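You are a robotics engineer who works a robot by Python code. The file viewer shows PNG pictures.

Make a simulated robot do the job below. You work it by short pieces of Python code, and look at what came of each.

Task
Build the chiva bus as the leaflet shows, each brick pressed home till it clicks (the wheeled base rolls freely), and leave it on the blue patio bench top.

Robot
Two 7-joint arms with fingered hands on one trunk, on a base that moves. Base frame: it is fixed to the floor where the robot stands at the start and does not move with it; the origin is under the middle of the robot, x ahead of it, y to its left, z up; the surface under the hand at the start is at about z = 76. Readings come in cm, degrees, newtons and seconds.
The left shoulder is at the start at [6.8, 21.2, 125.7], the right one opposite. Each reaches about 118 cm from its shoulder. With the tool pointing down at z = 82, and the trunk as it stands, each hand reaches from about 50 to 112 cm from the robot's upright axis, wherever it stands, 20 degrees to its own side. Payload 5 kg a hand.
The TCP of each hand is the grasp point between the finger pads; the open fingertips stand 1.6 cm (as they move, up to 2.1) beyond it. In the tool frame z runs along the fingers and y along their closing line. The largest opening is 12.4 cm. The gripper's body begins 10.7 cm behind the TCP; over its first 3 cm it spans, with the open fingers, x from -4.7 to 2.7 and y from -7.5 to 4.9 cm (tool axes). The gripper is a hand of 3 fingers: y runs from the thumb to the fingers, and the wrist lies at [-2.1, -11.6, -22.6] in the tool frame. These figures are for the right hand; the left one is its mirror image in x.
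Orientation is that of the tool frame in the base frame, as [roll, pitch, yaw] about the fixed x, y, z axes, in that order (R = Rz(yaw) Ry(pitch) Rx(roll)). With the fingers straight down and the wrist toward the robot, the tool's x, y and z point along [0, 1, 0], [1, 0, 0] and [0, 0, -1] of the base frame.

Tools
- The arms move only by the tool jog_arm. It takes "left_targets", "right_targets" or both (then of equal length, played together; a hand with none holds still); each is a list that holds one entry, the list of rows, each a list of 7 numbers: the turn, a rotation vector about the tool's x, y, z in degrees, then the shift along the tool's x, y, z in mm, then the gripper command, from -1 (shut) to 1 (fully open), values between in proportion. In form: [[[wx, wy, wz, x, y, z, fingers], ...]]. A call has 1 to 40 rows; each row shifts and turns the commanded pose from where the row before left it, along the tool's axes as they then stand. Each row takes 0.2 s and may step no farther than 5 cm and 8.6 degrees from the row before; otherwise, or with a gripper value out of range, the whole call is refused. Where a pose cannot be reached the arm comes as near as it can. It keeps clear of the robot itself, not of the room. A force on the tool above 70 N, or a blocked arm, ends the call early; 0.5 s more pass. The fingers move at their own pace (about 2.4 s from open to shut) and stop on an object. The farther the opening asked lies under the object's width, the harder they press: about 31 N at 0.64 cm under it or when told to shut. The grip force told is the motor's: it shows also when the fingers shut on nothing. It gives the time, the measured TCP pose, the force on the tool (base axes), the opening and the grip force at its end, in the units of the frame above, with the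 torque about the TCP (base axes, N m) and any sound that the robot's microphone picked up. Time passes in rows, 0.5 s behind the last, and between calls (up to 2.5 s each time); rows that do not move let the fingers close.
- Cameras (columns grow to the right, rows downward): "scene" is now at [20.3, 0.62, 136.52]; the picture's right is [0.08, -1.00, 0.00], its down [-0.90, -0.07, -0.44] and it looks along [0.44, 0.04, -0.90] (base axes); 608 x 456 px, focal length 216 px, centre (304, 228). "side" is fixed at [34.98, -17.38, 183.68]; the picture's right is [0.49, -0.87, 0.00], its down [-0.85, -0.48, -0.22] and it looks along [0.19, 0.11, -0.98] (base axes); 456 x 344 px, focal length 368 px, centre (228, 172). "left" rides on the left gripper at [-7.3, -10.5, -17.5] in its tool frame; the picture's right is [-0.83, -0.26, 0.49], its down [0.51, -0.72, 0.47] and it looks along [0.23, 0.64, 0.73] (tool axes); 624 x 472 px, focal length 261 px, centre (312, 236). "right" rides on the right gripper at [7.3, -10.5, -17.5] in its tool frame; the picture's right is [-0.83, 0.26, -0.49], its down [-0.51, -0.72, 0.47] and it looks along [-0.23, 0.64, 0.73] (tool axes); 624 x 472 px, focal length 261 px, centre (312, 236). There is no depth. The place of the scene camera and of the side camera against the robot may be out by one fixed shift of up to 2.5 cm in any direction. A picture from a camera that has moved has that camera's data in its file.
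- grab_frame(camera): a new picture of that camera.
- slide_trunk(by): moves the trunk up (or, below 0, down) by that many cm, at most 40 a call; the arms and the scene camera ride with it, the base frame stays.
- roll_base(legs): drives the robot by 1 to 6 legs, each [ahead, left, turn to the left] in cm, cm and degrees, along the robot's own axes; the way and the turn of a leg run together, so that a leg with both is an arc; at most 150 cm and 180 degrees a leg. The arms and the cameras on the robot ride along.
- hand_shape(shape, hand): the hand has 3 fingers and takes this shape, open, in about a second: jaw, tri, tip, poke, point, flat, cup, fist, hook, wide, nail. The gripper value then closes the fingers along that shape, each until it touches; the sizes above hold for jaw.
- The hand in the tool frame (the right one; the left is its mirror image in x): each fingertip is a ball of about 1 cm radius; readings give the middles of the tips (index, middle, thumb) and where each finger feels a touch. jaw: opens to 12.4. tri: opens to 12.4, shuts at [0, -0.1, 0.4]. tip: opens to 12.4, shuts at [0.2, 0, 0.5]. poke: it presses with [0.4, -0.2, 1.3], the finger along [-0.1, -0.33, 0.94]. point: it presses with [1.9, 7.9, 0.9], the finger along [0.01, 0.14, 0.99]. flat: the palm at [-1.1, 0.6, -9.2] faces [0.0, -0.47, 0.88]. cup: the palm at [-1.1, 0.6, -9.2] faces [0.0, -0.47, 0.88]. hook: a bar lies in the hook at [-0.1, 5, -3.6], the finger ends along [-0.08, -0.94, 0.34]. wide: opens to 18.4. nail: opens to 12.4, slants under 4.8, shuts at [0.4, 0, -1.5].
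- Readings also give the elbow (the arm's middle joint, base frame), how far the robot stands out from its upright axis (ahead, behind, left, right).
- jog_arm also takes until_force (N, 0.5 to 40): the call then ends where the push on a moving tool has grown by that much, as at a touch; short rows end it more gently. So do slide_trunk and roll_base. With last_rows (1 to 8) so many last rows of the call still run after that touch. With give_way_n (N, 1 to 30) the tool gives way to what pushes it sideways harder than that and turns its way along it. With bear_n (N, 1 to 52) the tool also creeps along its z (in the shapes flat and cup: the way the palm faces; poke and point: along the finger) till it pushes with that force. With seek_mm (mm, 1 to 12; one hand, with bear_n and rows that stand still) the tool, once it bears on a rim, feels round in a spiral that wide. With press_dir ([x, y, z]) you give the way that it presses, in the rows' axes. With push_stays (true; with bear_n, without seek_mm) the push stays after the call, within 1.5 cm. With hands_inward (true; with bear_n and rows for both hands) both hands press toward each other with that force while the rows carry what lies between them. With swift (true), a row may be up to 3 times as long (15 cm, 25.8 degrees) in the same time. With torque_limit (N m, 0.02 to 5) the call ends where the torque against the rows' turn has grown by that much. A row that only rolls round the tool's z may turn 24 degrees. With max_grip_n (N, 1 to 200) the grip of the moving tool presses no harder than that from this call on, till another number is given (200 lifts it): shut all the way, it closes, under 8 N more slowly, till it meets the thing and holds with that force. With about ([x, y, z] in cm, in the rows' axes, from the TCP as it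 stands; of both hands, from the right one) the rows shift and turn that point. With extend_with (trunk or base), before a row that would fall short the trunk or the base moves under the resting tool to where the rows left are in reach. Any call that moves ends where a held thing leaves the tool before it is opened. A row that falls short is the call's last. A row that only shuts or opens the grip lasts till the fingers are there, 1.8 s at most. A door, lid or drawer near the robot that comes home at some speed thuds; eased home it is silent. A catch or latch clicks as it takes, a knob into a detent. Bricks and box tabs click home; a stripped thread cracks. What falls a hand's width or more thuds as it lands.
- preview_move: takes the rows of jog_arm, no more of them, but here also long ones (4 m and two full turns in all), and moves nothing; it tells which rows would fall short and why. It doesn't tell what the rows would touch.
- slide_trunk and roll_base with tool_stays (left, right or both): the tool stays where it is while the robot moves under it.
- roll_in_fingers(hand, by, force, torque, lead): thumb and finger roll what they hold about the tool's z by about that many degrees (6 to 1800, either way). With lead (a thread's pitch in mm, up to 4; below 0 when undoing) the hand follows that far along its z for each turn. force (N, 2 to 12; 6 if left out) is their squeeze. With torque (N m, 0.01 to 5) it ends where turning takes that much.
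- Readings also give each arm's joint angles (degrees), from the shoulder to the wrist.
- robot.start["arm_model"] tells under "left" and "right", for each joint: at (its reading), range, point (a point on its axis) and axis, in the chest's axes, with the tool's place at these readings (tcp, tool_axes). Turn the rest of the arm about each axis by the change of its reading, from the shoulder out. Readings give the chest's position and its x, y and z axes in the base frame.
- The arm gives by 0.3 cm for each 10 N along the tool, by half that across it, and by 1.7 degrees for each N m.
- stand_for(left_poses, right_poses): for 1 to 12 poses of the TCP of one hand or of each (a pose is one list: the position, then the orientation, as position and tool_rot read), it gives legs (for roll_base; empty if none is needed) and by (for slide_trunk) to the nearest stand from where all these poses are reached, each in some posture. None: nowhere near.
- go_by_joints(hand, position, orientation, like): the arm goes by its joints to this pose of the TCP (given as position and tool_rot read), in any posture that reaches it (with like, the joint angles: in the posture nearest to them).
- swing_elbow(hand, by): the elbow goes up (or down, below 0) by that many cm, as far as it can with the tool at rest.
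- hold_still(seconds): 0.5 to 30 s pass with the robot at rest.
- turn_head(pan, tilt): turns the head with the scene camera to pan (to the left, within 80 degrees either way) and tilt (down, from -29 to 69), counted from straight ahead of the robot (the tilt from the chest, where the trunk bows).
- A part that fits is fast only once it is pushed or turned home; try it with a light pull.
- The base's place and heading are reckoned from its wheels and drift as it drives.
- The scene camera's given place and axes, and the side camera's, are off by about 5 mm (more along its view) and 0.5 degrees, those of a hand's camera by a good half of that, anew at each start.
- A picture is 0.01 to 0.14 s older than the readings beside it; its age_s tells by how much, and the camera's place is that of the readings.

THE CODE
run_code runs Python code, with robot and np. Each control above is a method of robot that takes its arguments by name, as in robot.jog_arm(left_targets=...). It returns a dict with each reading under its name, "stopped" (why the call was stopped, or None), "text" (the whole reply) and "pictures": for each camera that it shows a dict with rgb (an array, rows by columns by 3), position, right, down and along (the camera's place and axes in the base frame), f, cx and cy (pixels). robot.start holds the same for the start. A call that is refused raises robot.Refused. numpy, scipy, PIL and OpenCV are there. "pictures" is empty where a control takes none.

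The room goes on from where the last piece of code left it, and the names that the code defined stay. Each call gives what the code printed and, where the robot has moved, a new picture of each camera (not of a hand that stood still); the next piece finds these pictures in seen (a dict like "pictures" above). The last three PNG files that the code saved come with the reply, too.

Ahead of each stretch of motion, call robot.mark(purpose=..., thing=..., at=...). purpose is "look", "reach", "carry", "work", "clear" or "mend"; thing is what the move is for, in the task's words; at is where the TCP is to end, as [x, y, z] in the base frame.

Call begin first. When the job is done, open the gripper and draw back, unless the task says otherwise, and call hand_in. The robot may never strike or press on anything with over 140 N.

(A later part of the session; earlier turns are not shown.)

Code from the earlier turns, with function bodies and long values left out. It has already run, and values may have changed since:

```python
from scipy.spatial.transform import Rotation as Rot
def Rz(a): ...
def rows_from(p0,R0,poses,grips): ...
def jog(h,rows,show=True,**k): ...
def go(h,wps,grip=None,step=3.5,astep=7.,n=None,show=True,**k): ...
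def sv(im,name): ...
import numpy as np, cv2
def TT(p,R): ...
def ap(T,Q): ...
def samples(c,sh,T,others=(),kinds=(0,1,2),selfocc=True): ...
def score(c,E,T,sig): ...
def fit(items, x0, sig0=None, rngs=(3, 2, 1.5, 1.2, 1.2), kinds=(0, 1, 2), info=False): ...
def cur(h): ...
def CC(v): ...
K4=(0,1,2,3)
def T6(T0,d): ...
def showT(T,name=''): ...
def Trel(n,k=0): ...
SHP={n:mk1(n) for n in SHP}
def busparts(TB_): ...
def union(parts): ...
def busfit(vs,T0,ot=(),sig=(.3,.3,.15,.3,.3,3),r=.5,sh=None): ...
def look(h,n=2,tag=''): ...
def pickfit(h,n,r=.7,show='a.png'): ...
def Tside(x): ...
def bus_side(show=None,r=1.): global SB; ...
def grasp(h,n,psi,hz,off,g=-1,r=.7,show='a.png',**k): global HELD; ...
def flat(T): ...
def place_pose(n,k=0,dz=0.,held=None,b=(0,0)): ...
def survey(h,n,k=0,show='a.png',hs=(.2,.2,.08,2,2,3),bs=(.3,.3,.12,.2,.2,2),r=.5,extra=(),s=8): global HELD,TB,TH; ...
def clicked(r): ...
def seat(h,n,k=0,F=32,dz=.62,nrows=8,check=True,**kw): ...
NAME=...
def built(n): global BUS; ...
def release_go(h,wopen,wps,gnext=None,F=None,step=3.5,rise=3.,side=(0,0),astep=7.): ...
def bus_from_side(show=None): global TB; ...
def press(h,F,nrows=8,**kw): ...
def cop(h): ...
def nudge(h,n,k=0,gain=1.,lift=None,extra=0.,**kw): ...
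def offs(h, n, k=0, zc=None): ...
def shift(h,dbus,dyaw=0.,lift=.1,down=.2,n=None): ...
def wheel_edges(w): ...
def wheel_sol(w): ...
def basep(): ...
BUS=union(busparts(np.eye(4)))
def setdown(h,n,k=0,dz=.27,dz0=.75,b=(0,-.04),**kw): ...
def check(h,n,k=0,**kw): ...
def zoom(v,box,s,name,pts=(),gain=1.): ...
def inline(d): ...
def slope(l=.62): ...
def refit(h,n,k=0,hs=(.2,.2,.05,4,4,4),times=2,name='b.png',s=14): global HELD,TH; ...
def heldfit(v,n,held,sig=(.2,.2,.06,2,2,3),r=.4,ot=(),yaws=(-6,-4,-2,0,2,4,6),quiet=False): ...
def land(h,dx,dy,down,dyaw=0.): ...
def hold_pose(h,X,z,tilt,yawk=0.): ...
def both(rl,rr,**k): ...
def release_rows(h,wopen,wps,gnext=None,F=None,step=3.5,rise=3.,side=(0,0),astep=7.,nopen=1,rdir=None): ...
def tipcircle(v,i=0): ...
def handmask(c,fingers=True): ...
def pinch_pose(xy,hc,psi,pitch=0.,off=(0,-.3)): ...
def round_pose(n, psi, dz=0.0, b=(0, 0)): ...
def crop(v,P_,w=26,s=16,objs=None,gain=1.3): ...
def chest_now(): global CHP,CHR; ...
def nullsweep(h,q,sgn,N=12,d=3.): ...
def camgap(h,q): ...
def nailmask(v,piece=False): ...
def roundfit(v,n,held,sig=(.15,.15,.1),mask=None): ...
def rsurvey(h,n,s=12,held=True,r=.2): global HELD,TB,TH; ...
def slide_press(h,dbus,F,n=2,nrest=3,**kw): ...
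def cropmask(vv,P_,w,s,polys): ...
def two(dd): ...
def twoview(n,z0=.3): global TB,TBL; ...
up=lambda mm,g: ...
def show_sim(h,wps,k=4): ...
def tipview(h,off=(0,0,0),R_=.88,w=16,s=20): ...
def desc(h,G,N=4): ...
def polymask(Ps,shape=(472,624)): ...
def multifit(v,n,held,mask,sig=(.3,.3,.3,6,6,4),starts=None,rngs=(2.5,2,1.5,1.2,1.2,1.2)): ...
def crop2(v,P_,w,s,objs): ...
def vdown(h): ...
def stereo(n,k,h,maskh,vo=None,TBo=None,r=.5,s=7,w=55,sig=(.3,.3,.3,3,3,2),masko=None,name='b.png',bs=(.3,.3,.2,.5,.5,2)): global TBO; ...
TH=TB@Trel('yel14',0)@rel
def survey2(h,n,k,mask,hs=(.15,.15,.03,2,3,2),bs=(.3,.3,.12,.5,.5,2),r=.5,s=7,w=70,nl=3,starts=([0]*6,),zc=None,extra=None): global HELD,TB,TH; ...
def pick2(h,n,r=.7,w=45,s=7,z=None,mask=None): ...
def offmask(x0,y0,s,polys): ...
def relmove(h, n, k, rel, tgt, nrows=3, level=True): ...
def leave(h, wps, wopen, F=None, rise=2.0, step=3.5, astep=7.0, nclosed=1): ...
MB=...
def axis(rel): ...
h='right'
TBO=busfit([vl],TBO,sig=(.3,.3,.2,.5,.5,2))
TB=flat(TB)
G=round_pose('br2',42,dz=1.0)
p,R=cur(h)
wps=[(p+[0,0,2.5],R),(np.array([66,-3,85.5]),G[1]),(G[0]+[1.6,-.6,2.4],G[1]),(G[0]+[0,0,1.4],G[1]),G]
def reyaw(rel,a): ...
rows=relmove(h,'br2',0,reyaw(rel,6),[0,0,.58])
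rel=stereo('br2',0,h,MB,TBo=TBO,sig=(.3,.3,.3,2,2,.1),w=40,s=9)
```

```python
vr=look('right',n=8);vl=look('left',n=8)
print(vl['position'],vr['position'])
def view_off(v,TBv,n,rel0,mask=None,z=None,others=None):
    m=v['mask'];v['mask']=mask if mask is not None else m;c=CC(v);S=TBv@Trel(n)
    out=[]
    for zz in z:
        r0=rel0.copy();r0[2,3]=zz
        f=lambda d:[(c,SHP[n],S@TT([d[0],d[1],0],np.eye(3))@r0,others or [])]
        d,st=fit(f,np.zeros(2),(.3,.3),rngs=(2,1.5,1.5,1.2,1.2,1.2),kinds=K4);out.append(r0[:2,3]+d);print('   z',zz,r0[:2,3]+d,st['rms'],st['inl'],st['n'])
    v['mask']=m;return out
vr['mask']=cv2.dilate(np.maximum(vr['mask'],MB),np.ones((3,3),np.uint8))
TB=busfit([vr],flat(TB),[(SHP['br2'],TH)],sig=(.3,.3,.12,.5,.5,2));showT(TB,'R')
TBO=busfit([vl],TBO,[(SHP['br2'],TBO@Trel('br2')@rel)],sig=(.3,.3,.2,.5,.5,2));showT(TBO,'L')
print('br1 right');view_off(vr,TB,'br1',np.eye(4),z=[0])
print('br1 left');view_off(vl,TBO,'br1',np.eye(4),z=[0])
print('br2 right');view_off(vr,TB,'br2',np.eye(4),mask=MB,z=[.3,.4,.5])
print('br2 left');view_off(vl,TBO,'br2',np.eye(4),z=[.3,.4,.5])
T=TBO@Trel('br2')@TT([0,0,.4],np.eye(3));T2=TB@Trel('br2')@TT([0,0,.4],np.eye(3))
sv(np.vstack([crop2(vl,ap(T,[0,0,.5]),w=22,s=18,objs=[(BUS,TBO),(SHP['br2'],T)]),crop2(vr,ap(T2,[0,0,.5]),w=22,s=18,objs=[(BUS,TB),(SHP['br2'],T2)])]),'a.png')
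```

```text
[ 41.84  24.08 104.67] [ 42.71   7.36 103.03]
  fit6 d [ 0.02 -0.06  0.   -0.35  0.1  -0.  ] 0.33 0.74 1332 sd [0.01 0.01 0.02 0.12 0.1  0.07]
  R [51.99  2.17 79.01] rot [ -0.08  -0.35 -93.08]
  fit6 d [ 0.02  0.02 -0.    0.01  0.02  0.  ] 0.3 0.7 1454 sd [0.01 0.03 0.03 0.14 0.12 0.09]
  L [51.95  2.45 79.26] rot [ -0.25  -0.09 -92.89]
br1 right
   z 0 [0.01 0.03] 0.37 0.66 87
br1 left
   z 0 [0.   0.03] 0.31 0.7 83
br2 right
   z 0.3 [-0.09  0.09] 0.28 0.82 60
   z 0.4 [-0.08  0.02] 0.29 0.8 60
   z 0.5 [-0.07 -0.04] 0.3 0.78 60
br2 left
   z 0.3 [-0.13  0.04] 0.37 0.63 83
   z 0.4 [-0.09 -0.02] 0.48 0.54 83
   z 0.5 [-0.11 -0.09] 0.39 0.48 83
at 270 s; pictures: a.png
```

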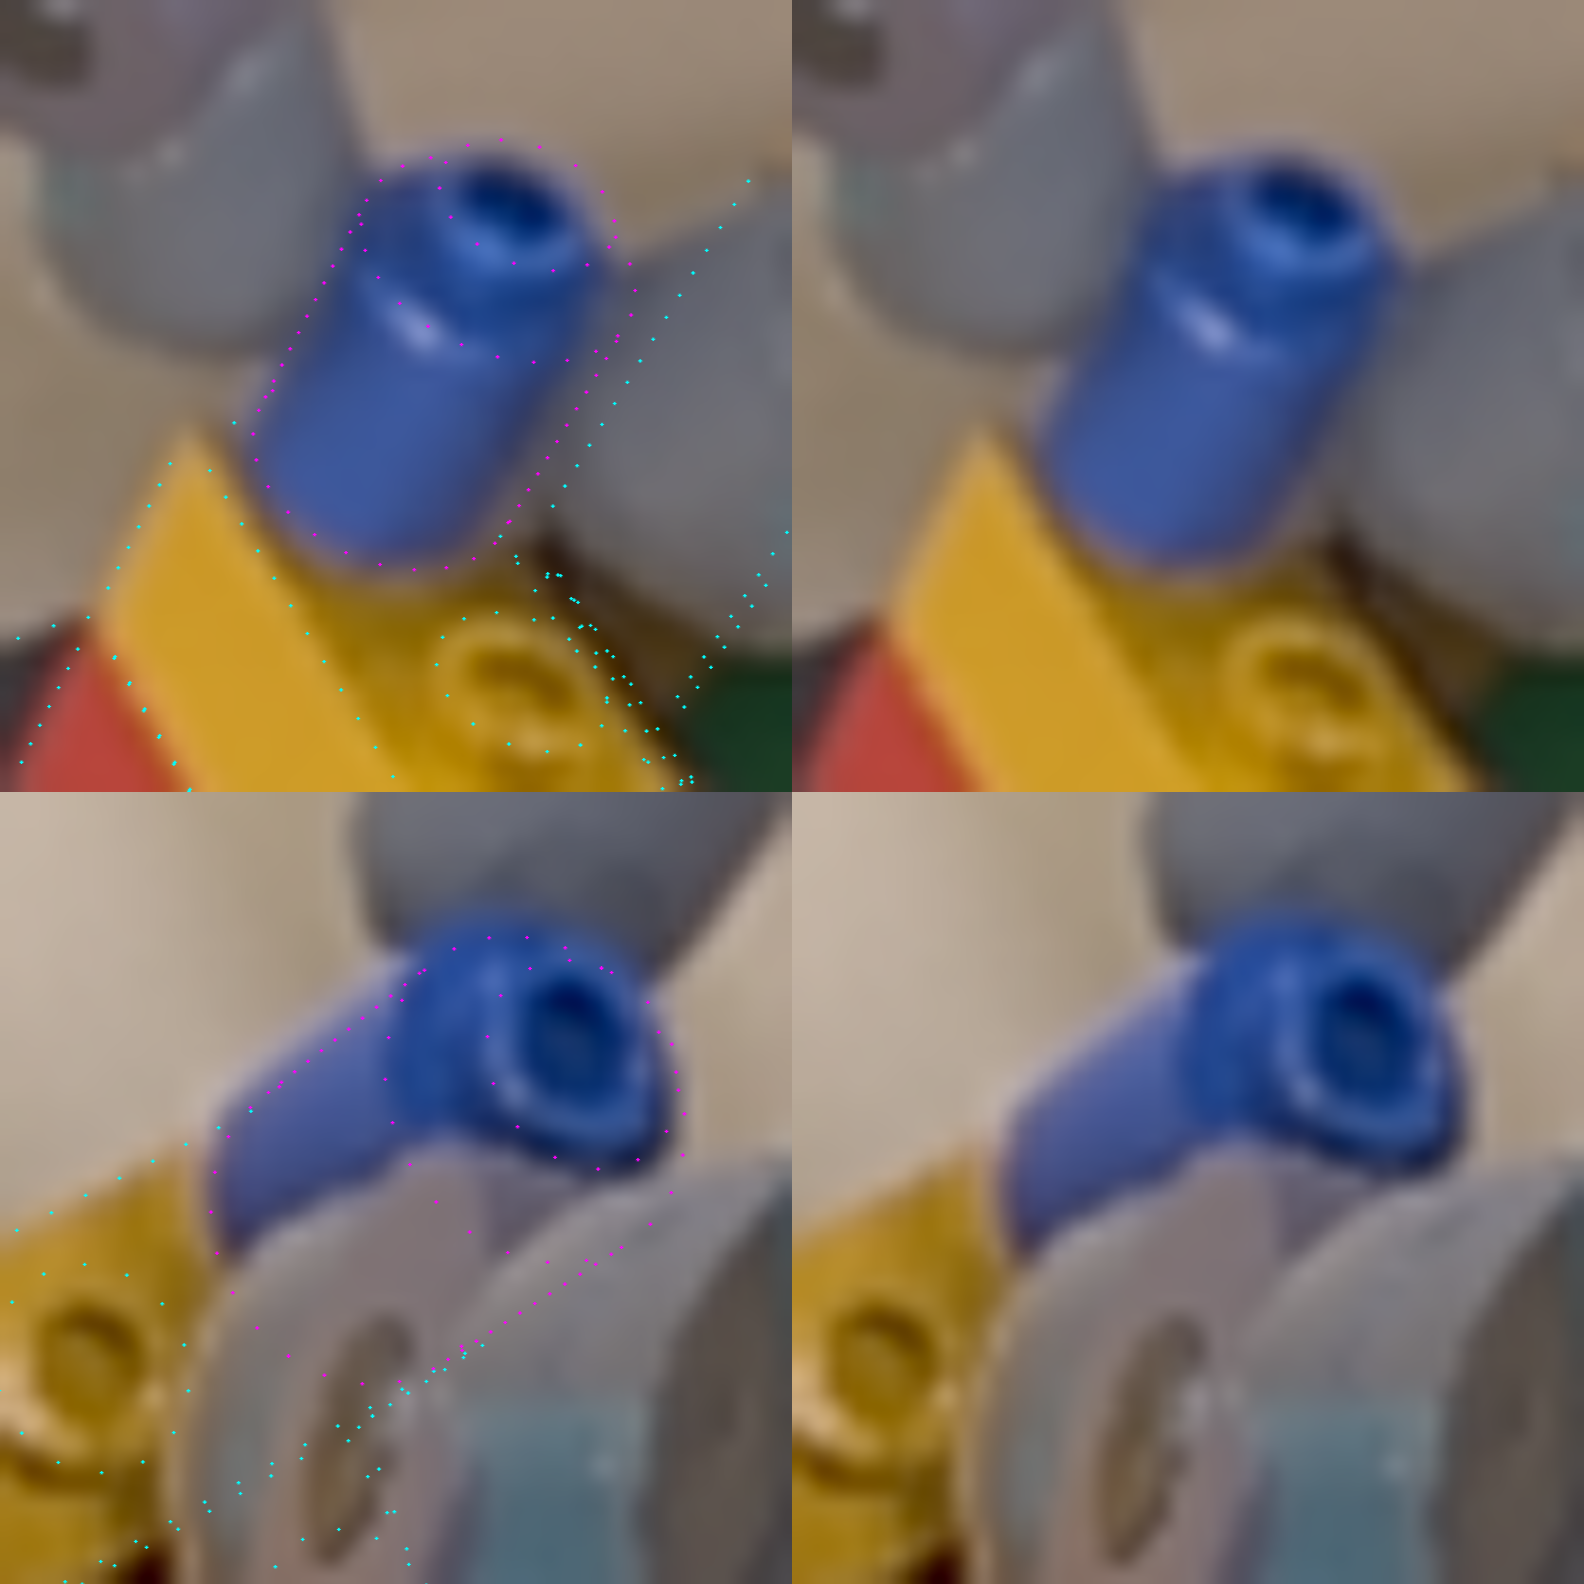

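```python
robot.mark(purpose='work',thing=NAME['br2'],at=[55.15,7.9,84.85])
ok=press('right',7.5,8,press_dir=vdown('right'))
o=survey2(h,'br2',0,MB,hs=(.1,.1,.1,2.5,2.5,.1))
rel=stereo('br2',0,h,MB,TBo=TBO,sig=(.3,.3,.3,3,3,.1),w=40,s=9)
```

```text
t 272.1 stopped None
right [55.23, 7.97, 85.13] [-179.6, -1.7, 125.6] F [-0.8, 0.5, 6.3] T [-0.04, 0.03, -0.01] w 1.06 gf 8.1 q [57.8, 34.0, -39.9, 114.3, 42.0, -76.9, 15.0]
  | right_touch: [[0.33, 0.53, 0.52], -, [0.18, -0.96, 0.32]]
  | right joints allow a turn about the tool's z of: [70.0, -200.0]
no click
  s 4.2 rms 0.40 inl 0.51 [ 0.   -0.44  2.01] rot [-179.97    2.56 -158.56]
  fit6 d [-0.04 -0.03 -0.   -0.12  0.07  0.29] 0.33 0.76 1275 sd [0.01 0.01 0.02 0.12 0.1  0.07]
  bus [52.01  2.21 79.01] rot [ -0.06  -0.13 -92.79]
  piece vs seat (piece axes) [-0.08  0.02  0.12] rot [-0.91 -1.04 17.16]
  offset [-0.08  0.02  0.12] yaw 17.16
  fit6 d [ 0.04 -0.    0.02 -0.01 -0.03  0.22] 0.29 0.7 1453 sd [0.01 0.03 0.03 0.14 0.12 0.09]
  bus in other view [51.97  2.43 79.28] rot [ -0.22  -0.1  -92.67]
  stereo [ 0.07  0.12 -0.13 -0.51 -3.42  0.  ] 0.36 0.66 [0.04 0.04 0.05 1.46 1.22 0.1 ]
  vs seat (piece axes) [-0.01  0.14 -0.01] rot [-2.41 -4.15 17.22]
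  bus axes offset [-0.01  0.14 -0.01]
at 272 s; pictures: scene, right, side, a.png, b.png
```

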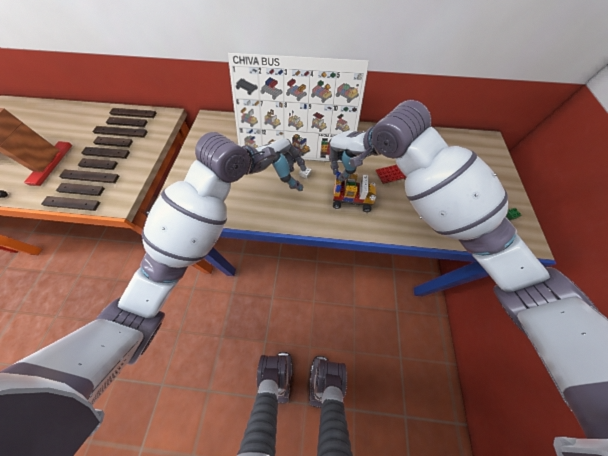

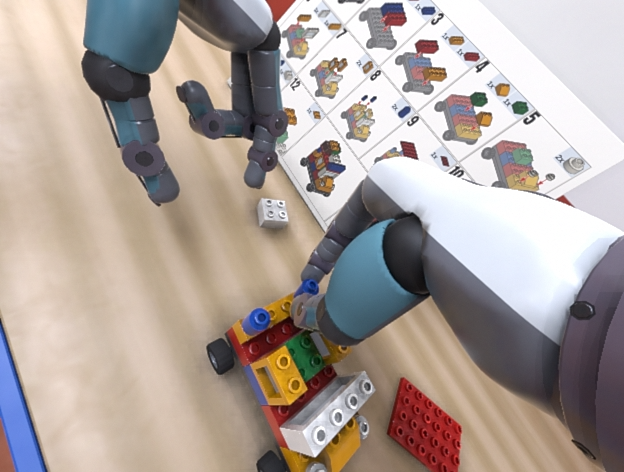

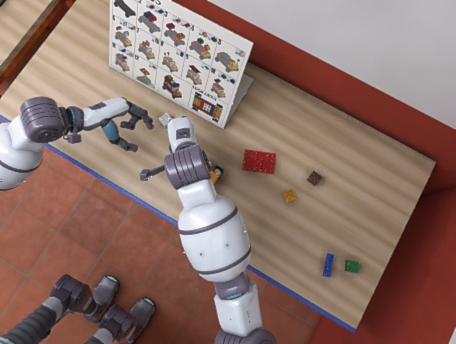

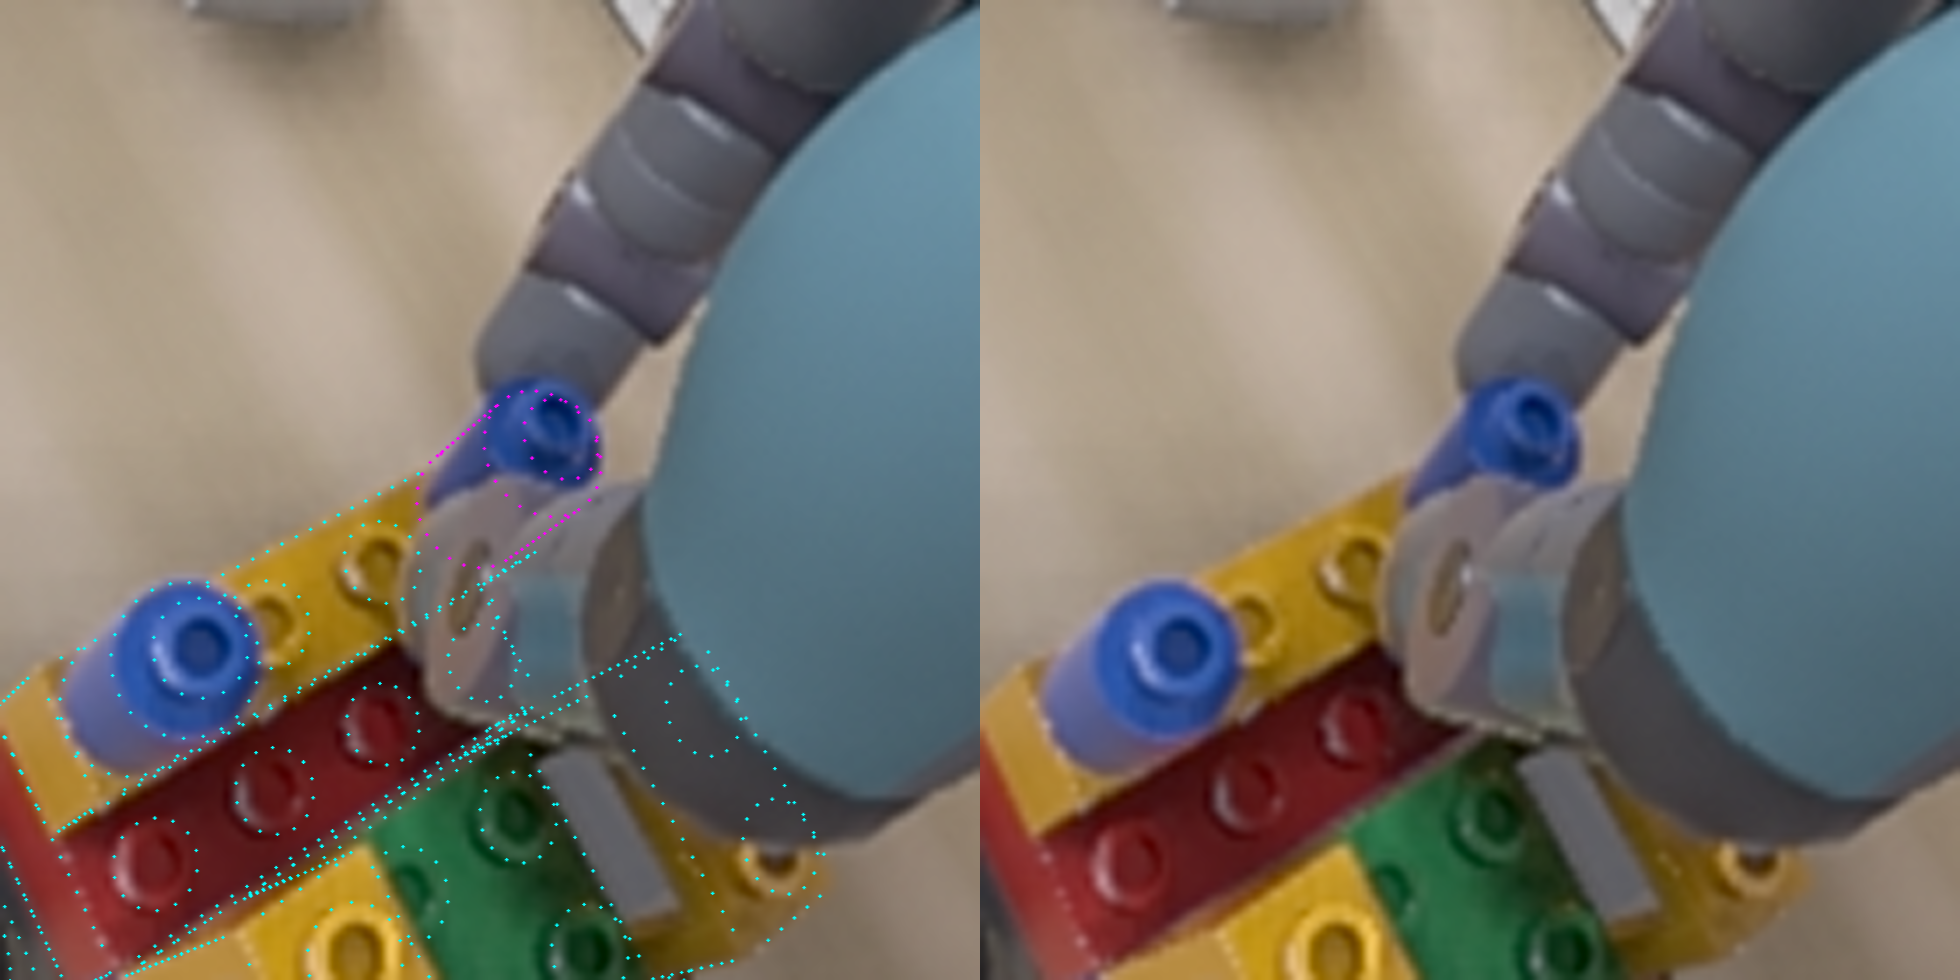

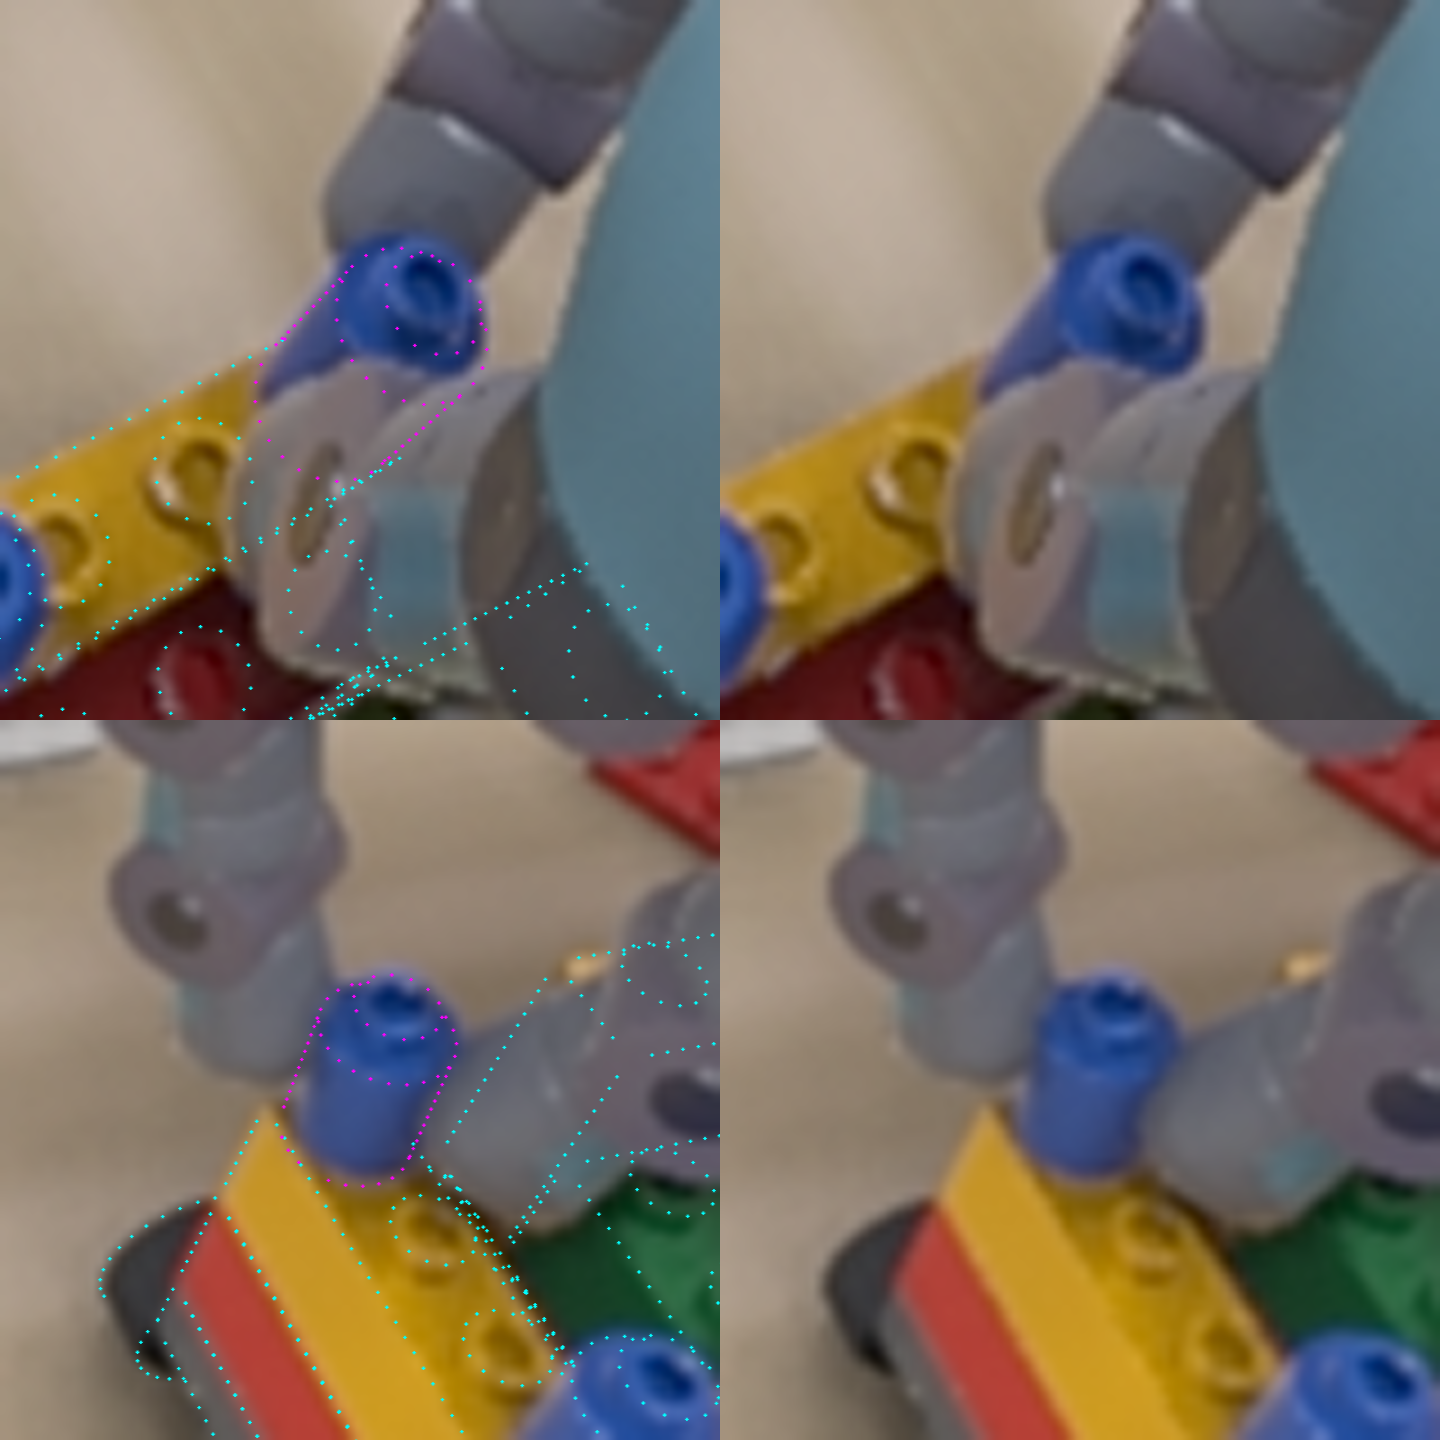

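```python
vr=look('right',n=6);vl=look('left',n=6)
MB2=cv2.dilate(MB,np.ones((3,3),np.uint8))
def stereo_multi(n,k,vr,vl,mask,starts,sig=(.3,.3,.3,10,10,.1),w=24,s=16,name='a.png',TBr=None,TBl=None):
    TBr=TB if TBr is None else TBr;TBl=TBO if TBl is None else TBl
    m=vr['mask'];vr['mask']=mask;c,co=CC(vr),CC(vl);res=[]
    for d0 in starts:
        r0=T6(np.eye(4),np.array(d0,float))
        f=lambda d:[(c,SHP[n],TBr@Trel(n,k)@T6(r0,d),[(BUS,TBr)]),(co,SHP[n],TBl@Trel(n,k)@T6(r0,d),[(BUS,TBl)])]
        d,st=fit(f,np.zeros(6),sig,rngs=(2.5,2,1.5,1.5,1.2,1.2,1.2,1.2),kinds=K4);o_=f(d)
        sc=sum(score(a[0],samples(a[0],a[1],a[2],a[3],K4),a[2],1.0) for a in o_);res.append((sc,T6(r0,d),st,o_))
    res.sort(key=lambda a:-a[0]);vr['mask']=m
    for sc,T,st,_ in res: showT(T,'s %.2f rms %.2f inl %.2f'%(sc,st['rms'],st['inl']))
    o_=res[0][3]
    sv(np.vstack([crop2(vr,ap(o_[0][2],[0,0,SHP[n].dim[2]/2]),w=w,s=s,objs=[(BUS,TBr),(SHP[n],o_[0][2])]),crop2(vl,ap(o_[1][2],[0,0,SHP[n].dim[2]/2]),w=w,s=s,objs=[(BUS,TBl),(SHP[n],o_[1][2])])]),name)
    return res[0][1]
rel=stereo_multi('br2',0,vr,vl,MB2,[[0,0,.2,a,b,0] for a in (-5,0,5) for b in (-14,-8)])
```

```text
s 8.82 rms 0.31 inl 0.79 [0.03 0.12 0.19] rot [ 0.42 -9.6  -0.5 ]
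  s 8.81 rms 0.31 inl 0.79 [0.03 0.12 0.19] rot [ 0.51 -9.46 -0.49]
  s 8.79 rms 0.31 inl 0.78 [0.03 0.13 0.19] rot [ 0.59 -9.54 -0.12]
  s 8.79 rms 0.31 inl 0.78 [0.03 0.13 0.19] rot [ 0.6  -9.45 -0.09]
  s 8.60 rms 0.34 inl 0.71 [0.03 0.11 0.12] rot [-0.42 -8.17  0.42]
  s 8.15 rms 0.34 inl 0.62 [0.03 0.17 0.06] rot [ 3.31 -7.7  -0.29]
at 272 s; pictures: a.png
```

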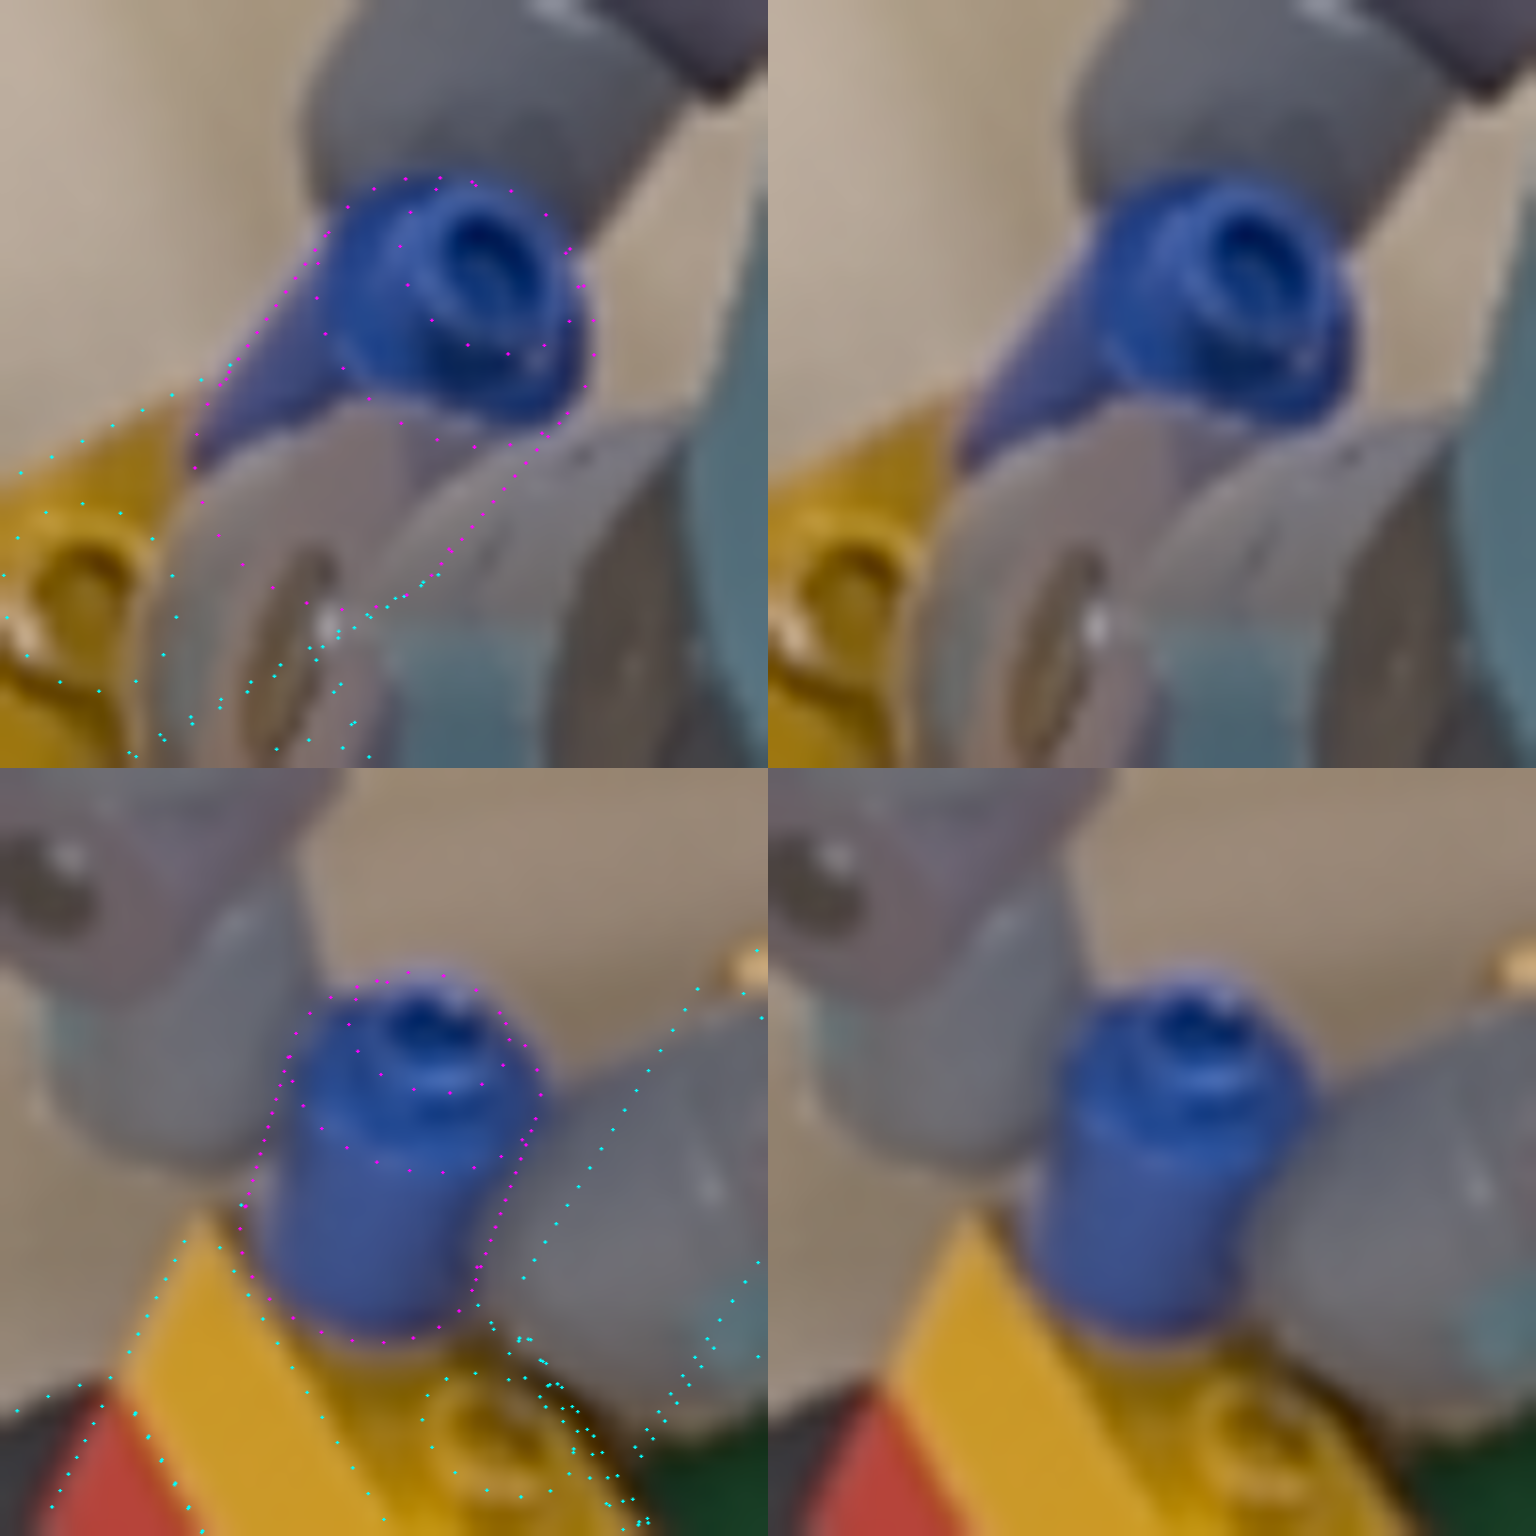

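```python
p,R=cur(h);B=flat(TB)[:3,:3];foot=ap(TB@Trel('br2'),[0,0,.2])
ps=[]
for a in (2.5,5,7.5):
    Q=Rot.from_rotvec(B@[0,a,0],degrees=True).as_matrix();ps.append((foot+Q@(p-foot),Q@R))
rows=rows_from(p,R,ps,[-1]*3)+[[0,0,0,0,0,0,-1]]*3;print(np.round(rows,2),ps[-1][0])
robot.mark(purpose='work',thing=NAME['br2'],at=[float(a) for a in ps[-1][0]-[0,0,.15]])
r=jog(h,rows,bear_n=7.5,press_dir=[float(a) for a in ps[1][1].T@[0,0,-1]]);print(clicked(r))
vr=look('right',n=4);vl=look('left',n=4)
vr['mask']=cv2.dilate(np.maximum(vr['mask'],MB),np.ones((3,3),np.uint8))
TB=busfit([vr],flat(TB),[(SHP['br2'],TB@Trel('br2'))],sig=(.3,.3,.12,.5,.5,2));showT(TB,'R')
TBO=busfit([vl],TBO,[(SHP['br2'],TBO@Trel('br2'))],sig=(.3,.3,.2,.5,.5,2));showT(TBO,'L')
rel=stereo_multi('br2',0,vr,vl,MB2,[[0,0,z,0,b,0] for z in (0,.2) for b in (-8,-3,2)])
```

```text
[[-1.56  1.95 -0.06 -0.65 -0.52 -0.14 -1.  ]
 [-1.56  1.95 -0.06 -0.65 -0.52 -0.14 -1.  ]
 [-1.56  1.95 -0.06 -0.65 -0.52 -0.14 -1.  ]
 [ 0.    0.    0.    0.    0.    0.   -1.  ]
 [ 0.    0.    0.    0.    0.    0.   -1.  ]
 [ 0.    0.    0.    0.    0.    0.   -1.  ]] [55.11  7.74 84.98]
t 273.6 stopped None
right [55.23, 7.74, 84.68] [175.7, -7.4, 125.7] F [-0.4, 0.6, 6.7] T [0.0, 0.03, 0.0] w 1.16 gf 8.0 q [53.8, 35.4, -36.3, 114.1, 46.1, -69.7, 13.9]
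  | right_touch: [[0.28, 0.59, 0.55], -, [0.08, -1.01, 0.44]]
  | right joints allow a turn about the tool's z of: [80.0, -200.0]
False
  fit6 d [-0.02 -0.05  0.01 -0.23  0.08 -0.01] 0.32 0.75 1159 sd [0.01 0.01 0.02 0.12 0.1  0.08]
  R [52.05  2.22 79.02] rot [ -0.07  -0.24 -92.8 ]
  fit6 d [-0.   -0.01 -0.04 -0.04 -0.03  0.01] 0.29 0.7 1455 sd [0.01 0.03 0.03 0.14 0.12 0.09]
  L [52.02  2.48 79.24] rot [ -0.18  -0.14 -92.66]
  s 9.12 rms 0.30 inl 0.80 [ 0.04  0.06 -0.  ] rot [ 1.03 -1.8  -0.09]
  s 9.12 rms 0.31 inl 0.80 [ 0.04  0.06 -0.02] rot [ 0.83 -1.93 -0.07]
  s 9.11 rms 0.30 inl 0.80 [ 0.04  0.06 -0.01] rot [ 0.9  -1.75 -0.04]
  s 9.09 rms 0.30 inl 0.79 [0.04 0.06 0.01] rot [ 1.25 -1.42 -0.05]
  s 9.08 rms 0.29 inl 0.79 [0.03 0.06 0.01] rot [ 1.23 -1.3   0.01]
  s 9.08 rms 0.30 inl 0.80 [0.03 0.06 0.01] rot [ 1.29 -1.33  0.01]
at 274 s; pictures: scene, right, side, a.png
```

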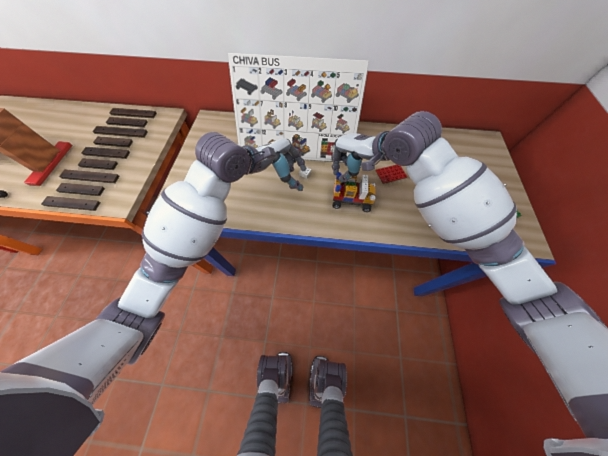

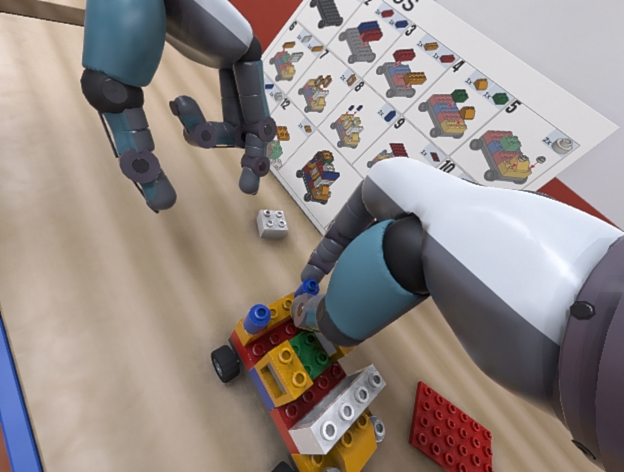

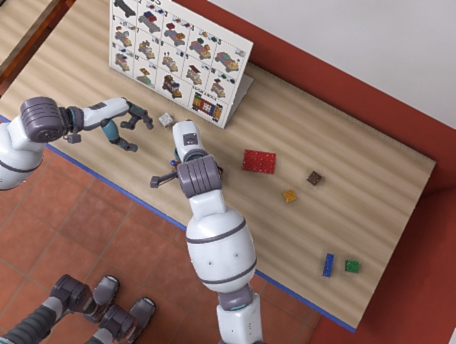

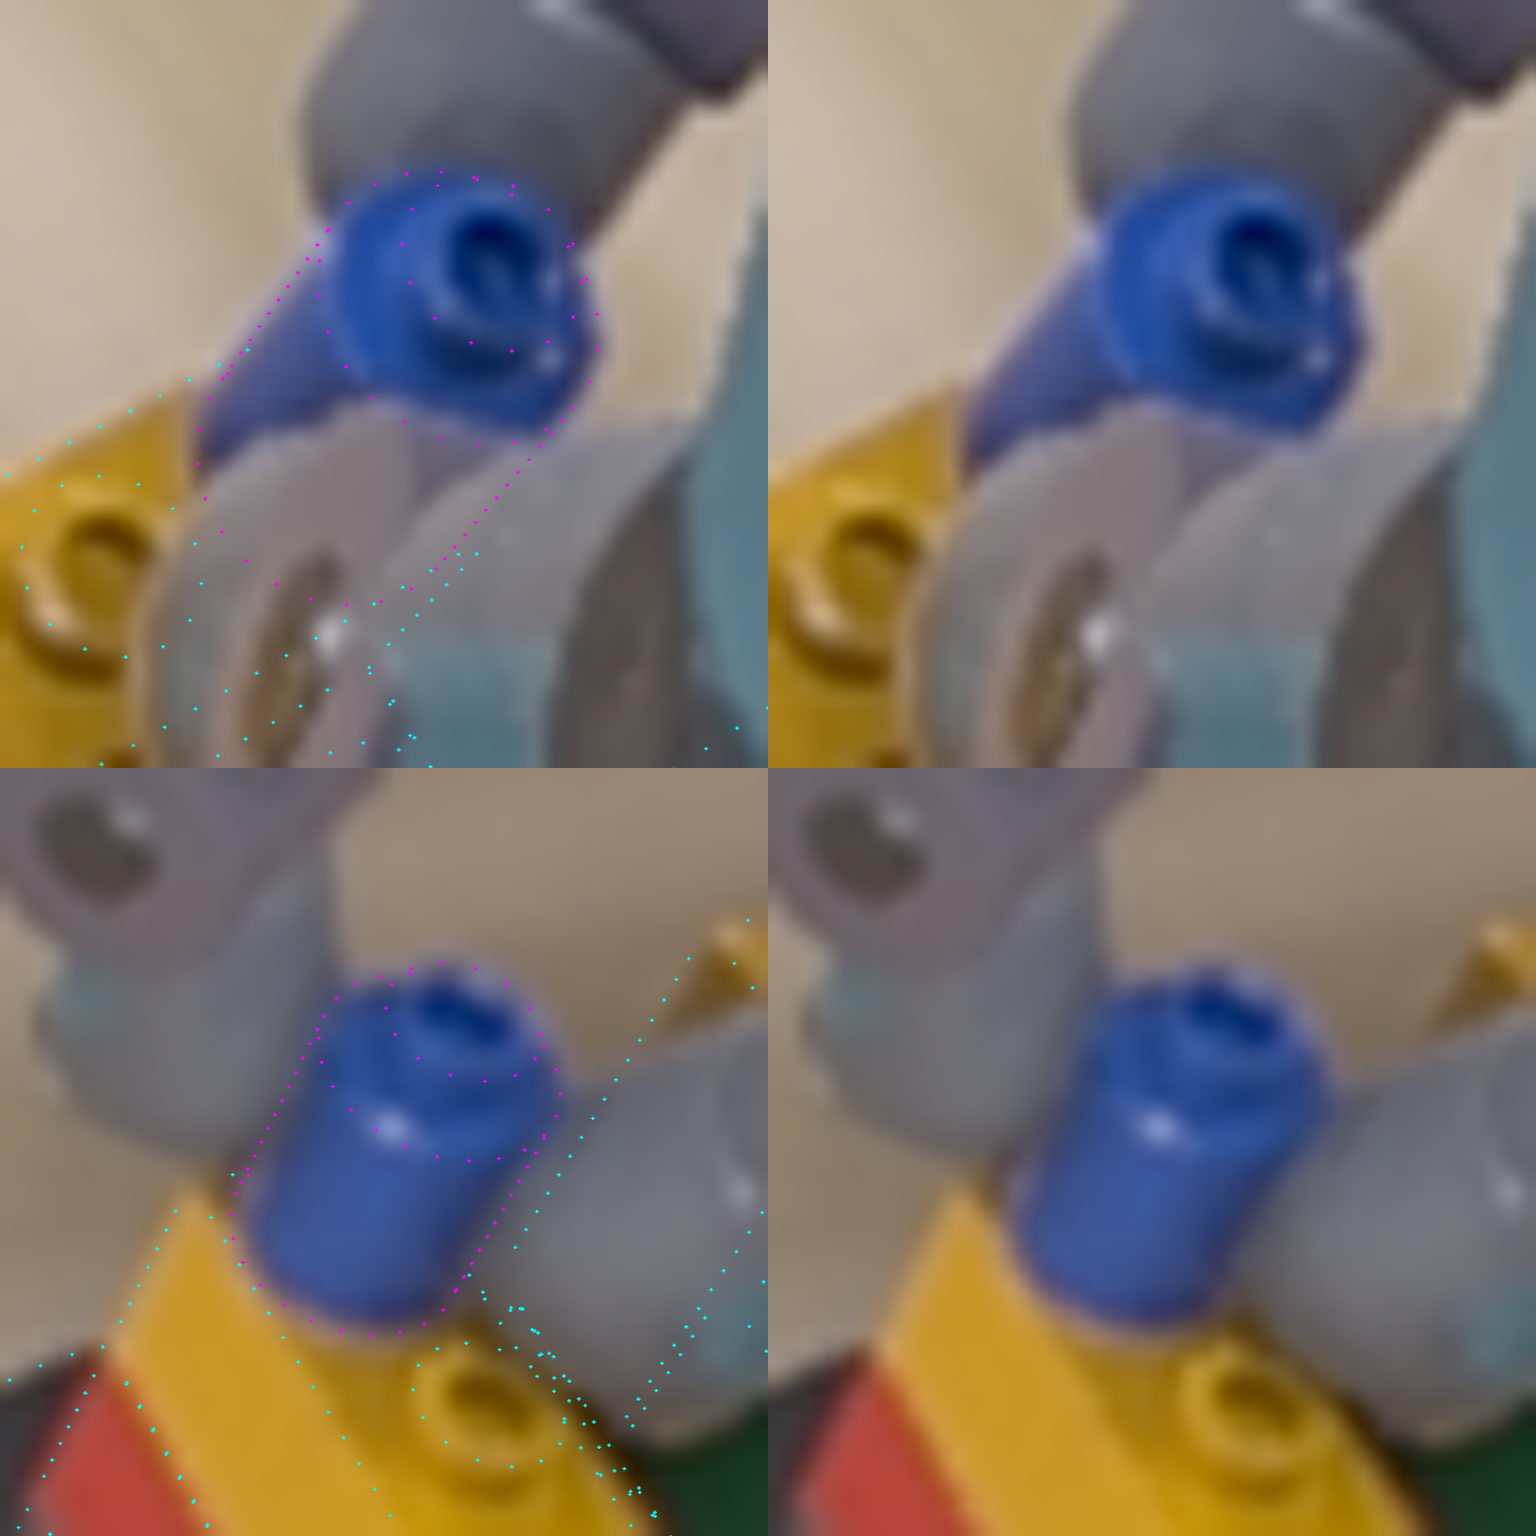

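```python
p,R=cur(h);foot=ap(TB@Trel('br2'),[0,0,.1]);Q=Rot.from_rotvec(B@[0,1.2,0],degrees=True).as_matrix()
rows=rows_from(p,R,[(foot+Q@(p-foot),Q@R)],[-1])+[[0,0,0,0,0,0,-1]]*4
robot.mark(purpose='work',thing=NAME['br2'],at=[55.23,7.7,84.6])
r=jog(h,rows,bear_n=8.5,press_dir=vdown(h));print(clicked(r))
vr=look('right',n=4);vl=look('left',n=4)
vr['mask']=cv2.dilate(np.maximum(vr['mask'],MB),np.ones((3,3),np.uint8))
TB=busfit([vr],flat(TB),[(SHP['br2'],TB@Trel('br2'))],sig=(.3,.3,.12,.5,.5,2));showT(TB,'R')
TBO=busfit([vl],TBO,[(SHP['br2'],TBO@Trel('br2'))],sig=(.3,.3,.2,.5,.5,2));showT(TBO,'L')
rel=stereo_multi('br2',0,vr,vl,MB2,[[0,0,z,0,b,0] for z in (0,.15) for b in (-3,2)])
```

```text
t 274.9 stopped None
right [55.17, 7.66, 84.61] [175.0, -8.3, 125.8] F [-0.4, -0.4, 8.6] T [0.0, 0.06, 0.0] w 0.94 gf 7.4 q [53.3, 35.6, -35.7, 114.0, 47.0, -68.7, 13.5]
  | right_touch: [[0.29, 0.56, 0.48], -, [0.16, -0.99, 0.41]]
  | right joints allow a turn about the tool's z of: [80.0, -200.0]
  | heard: click
True
  fit6 d [-0.04 -0.04  0.02 -0.28 -0.04  0.  ] 0.32 0.77 1147 sd [0.01 0.01 0.02 0.11 0.1  0.07]
  R [52.07  2.16 79.04] rot [  0.06  -0.27 -92.8 ]
  fit6 d [ 0.01 -0.01  0.02 -0.06  0.04 -0.06] 0.29 0.68 1450 sd [0.01 0.03 0.03 0.14 0.12 0.09]
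  L [52.01  2.37 79.26] rot [ -0.21  -0.2  -92.72]
  s 9.27 rms 0.31 inl 0.81 [0.03 0.07 0.02] rot [ 2.88 -0.31  0.04]
  s 9.27 rms 0.31 inl 0.79 [0.03 0.07 0.02] rot [ 2.98 -0.3  -0.09]
  s 9.27 rms 0.30 inl 0.79 [0.03 0.07 0.03] rot [ 3.07 -0.28 -0.09]
  s 9.26 rms 0.30 inl 0.77 [0.02 0.08 0.03] rot [ 3.26 -0.17  0.05]
at 275 s; pictures: scene, side, a.png
```

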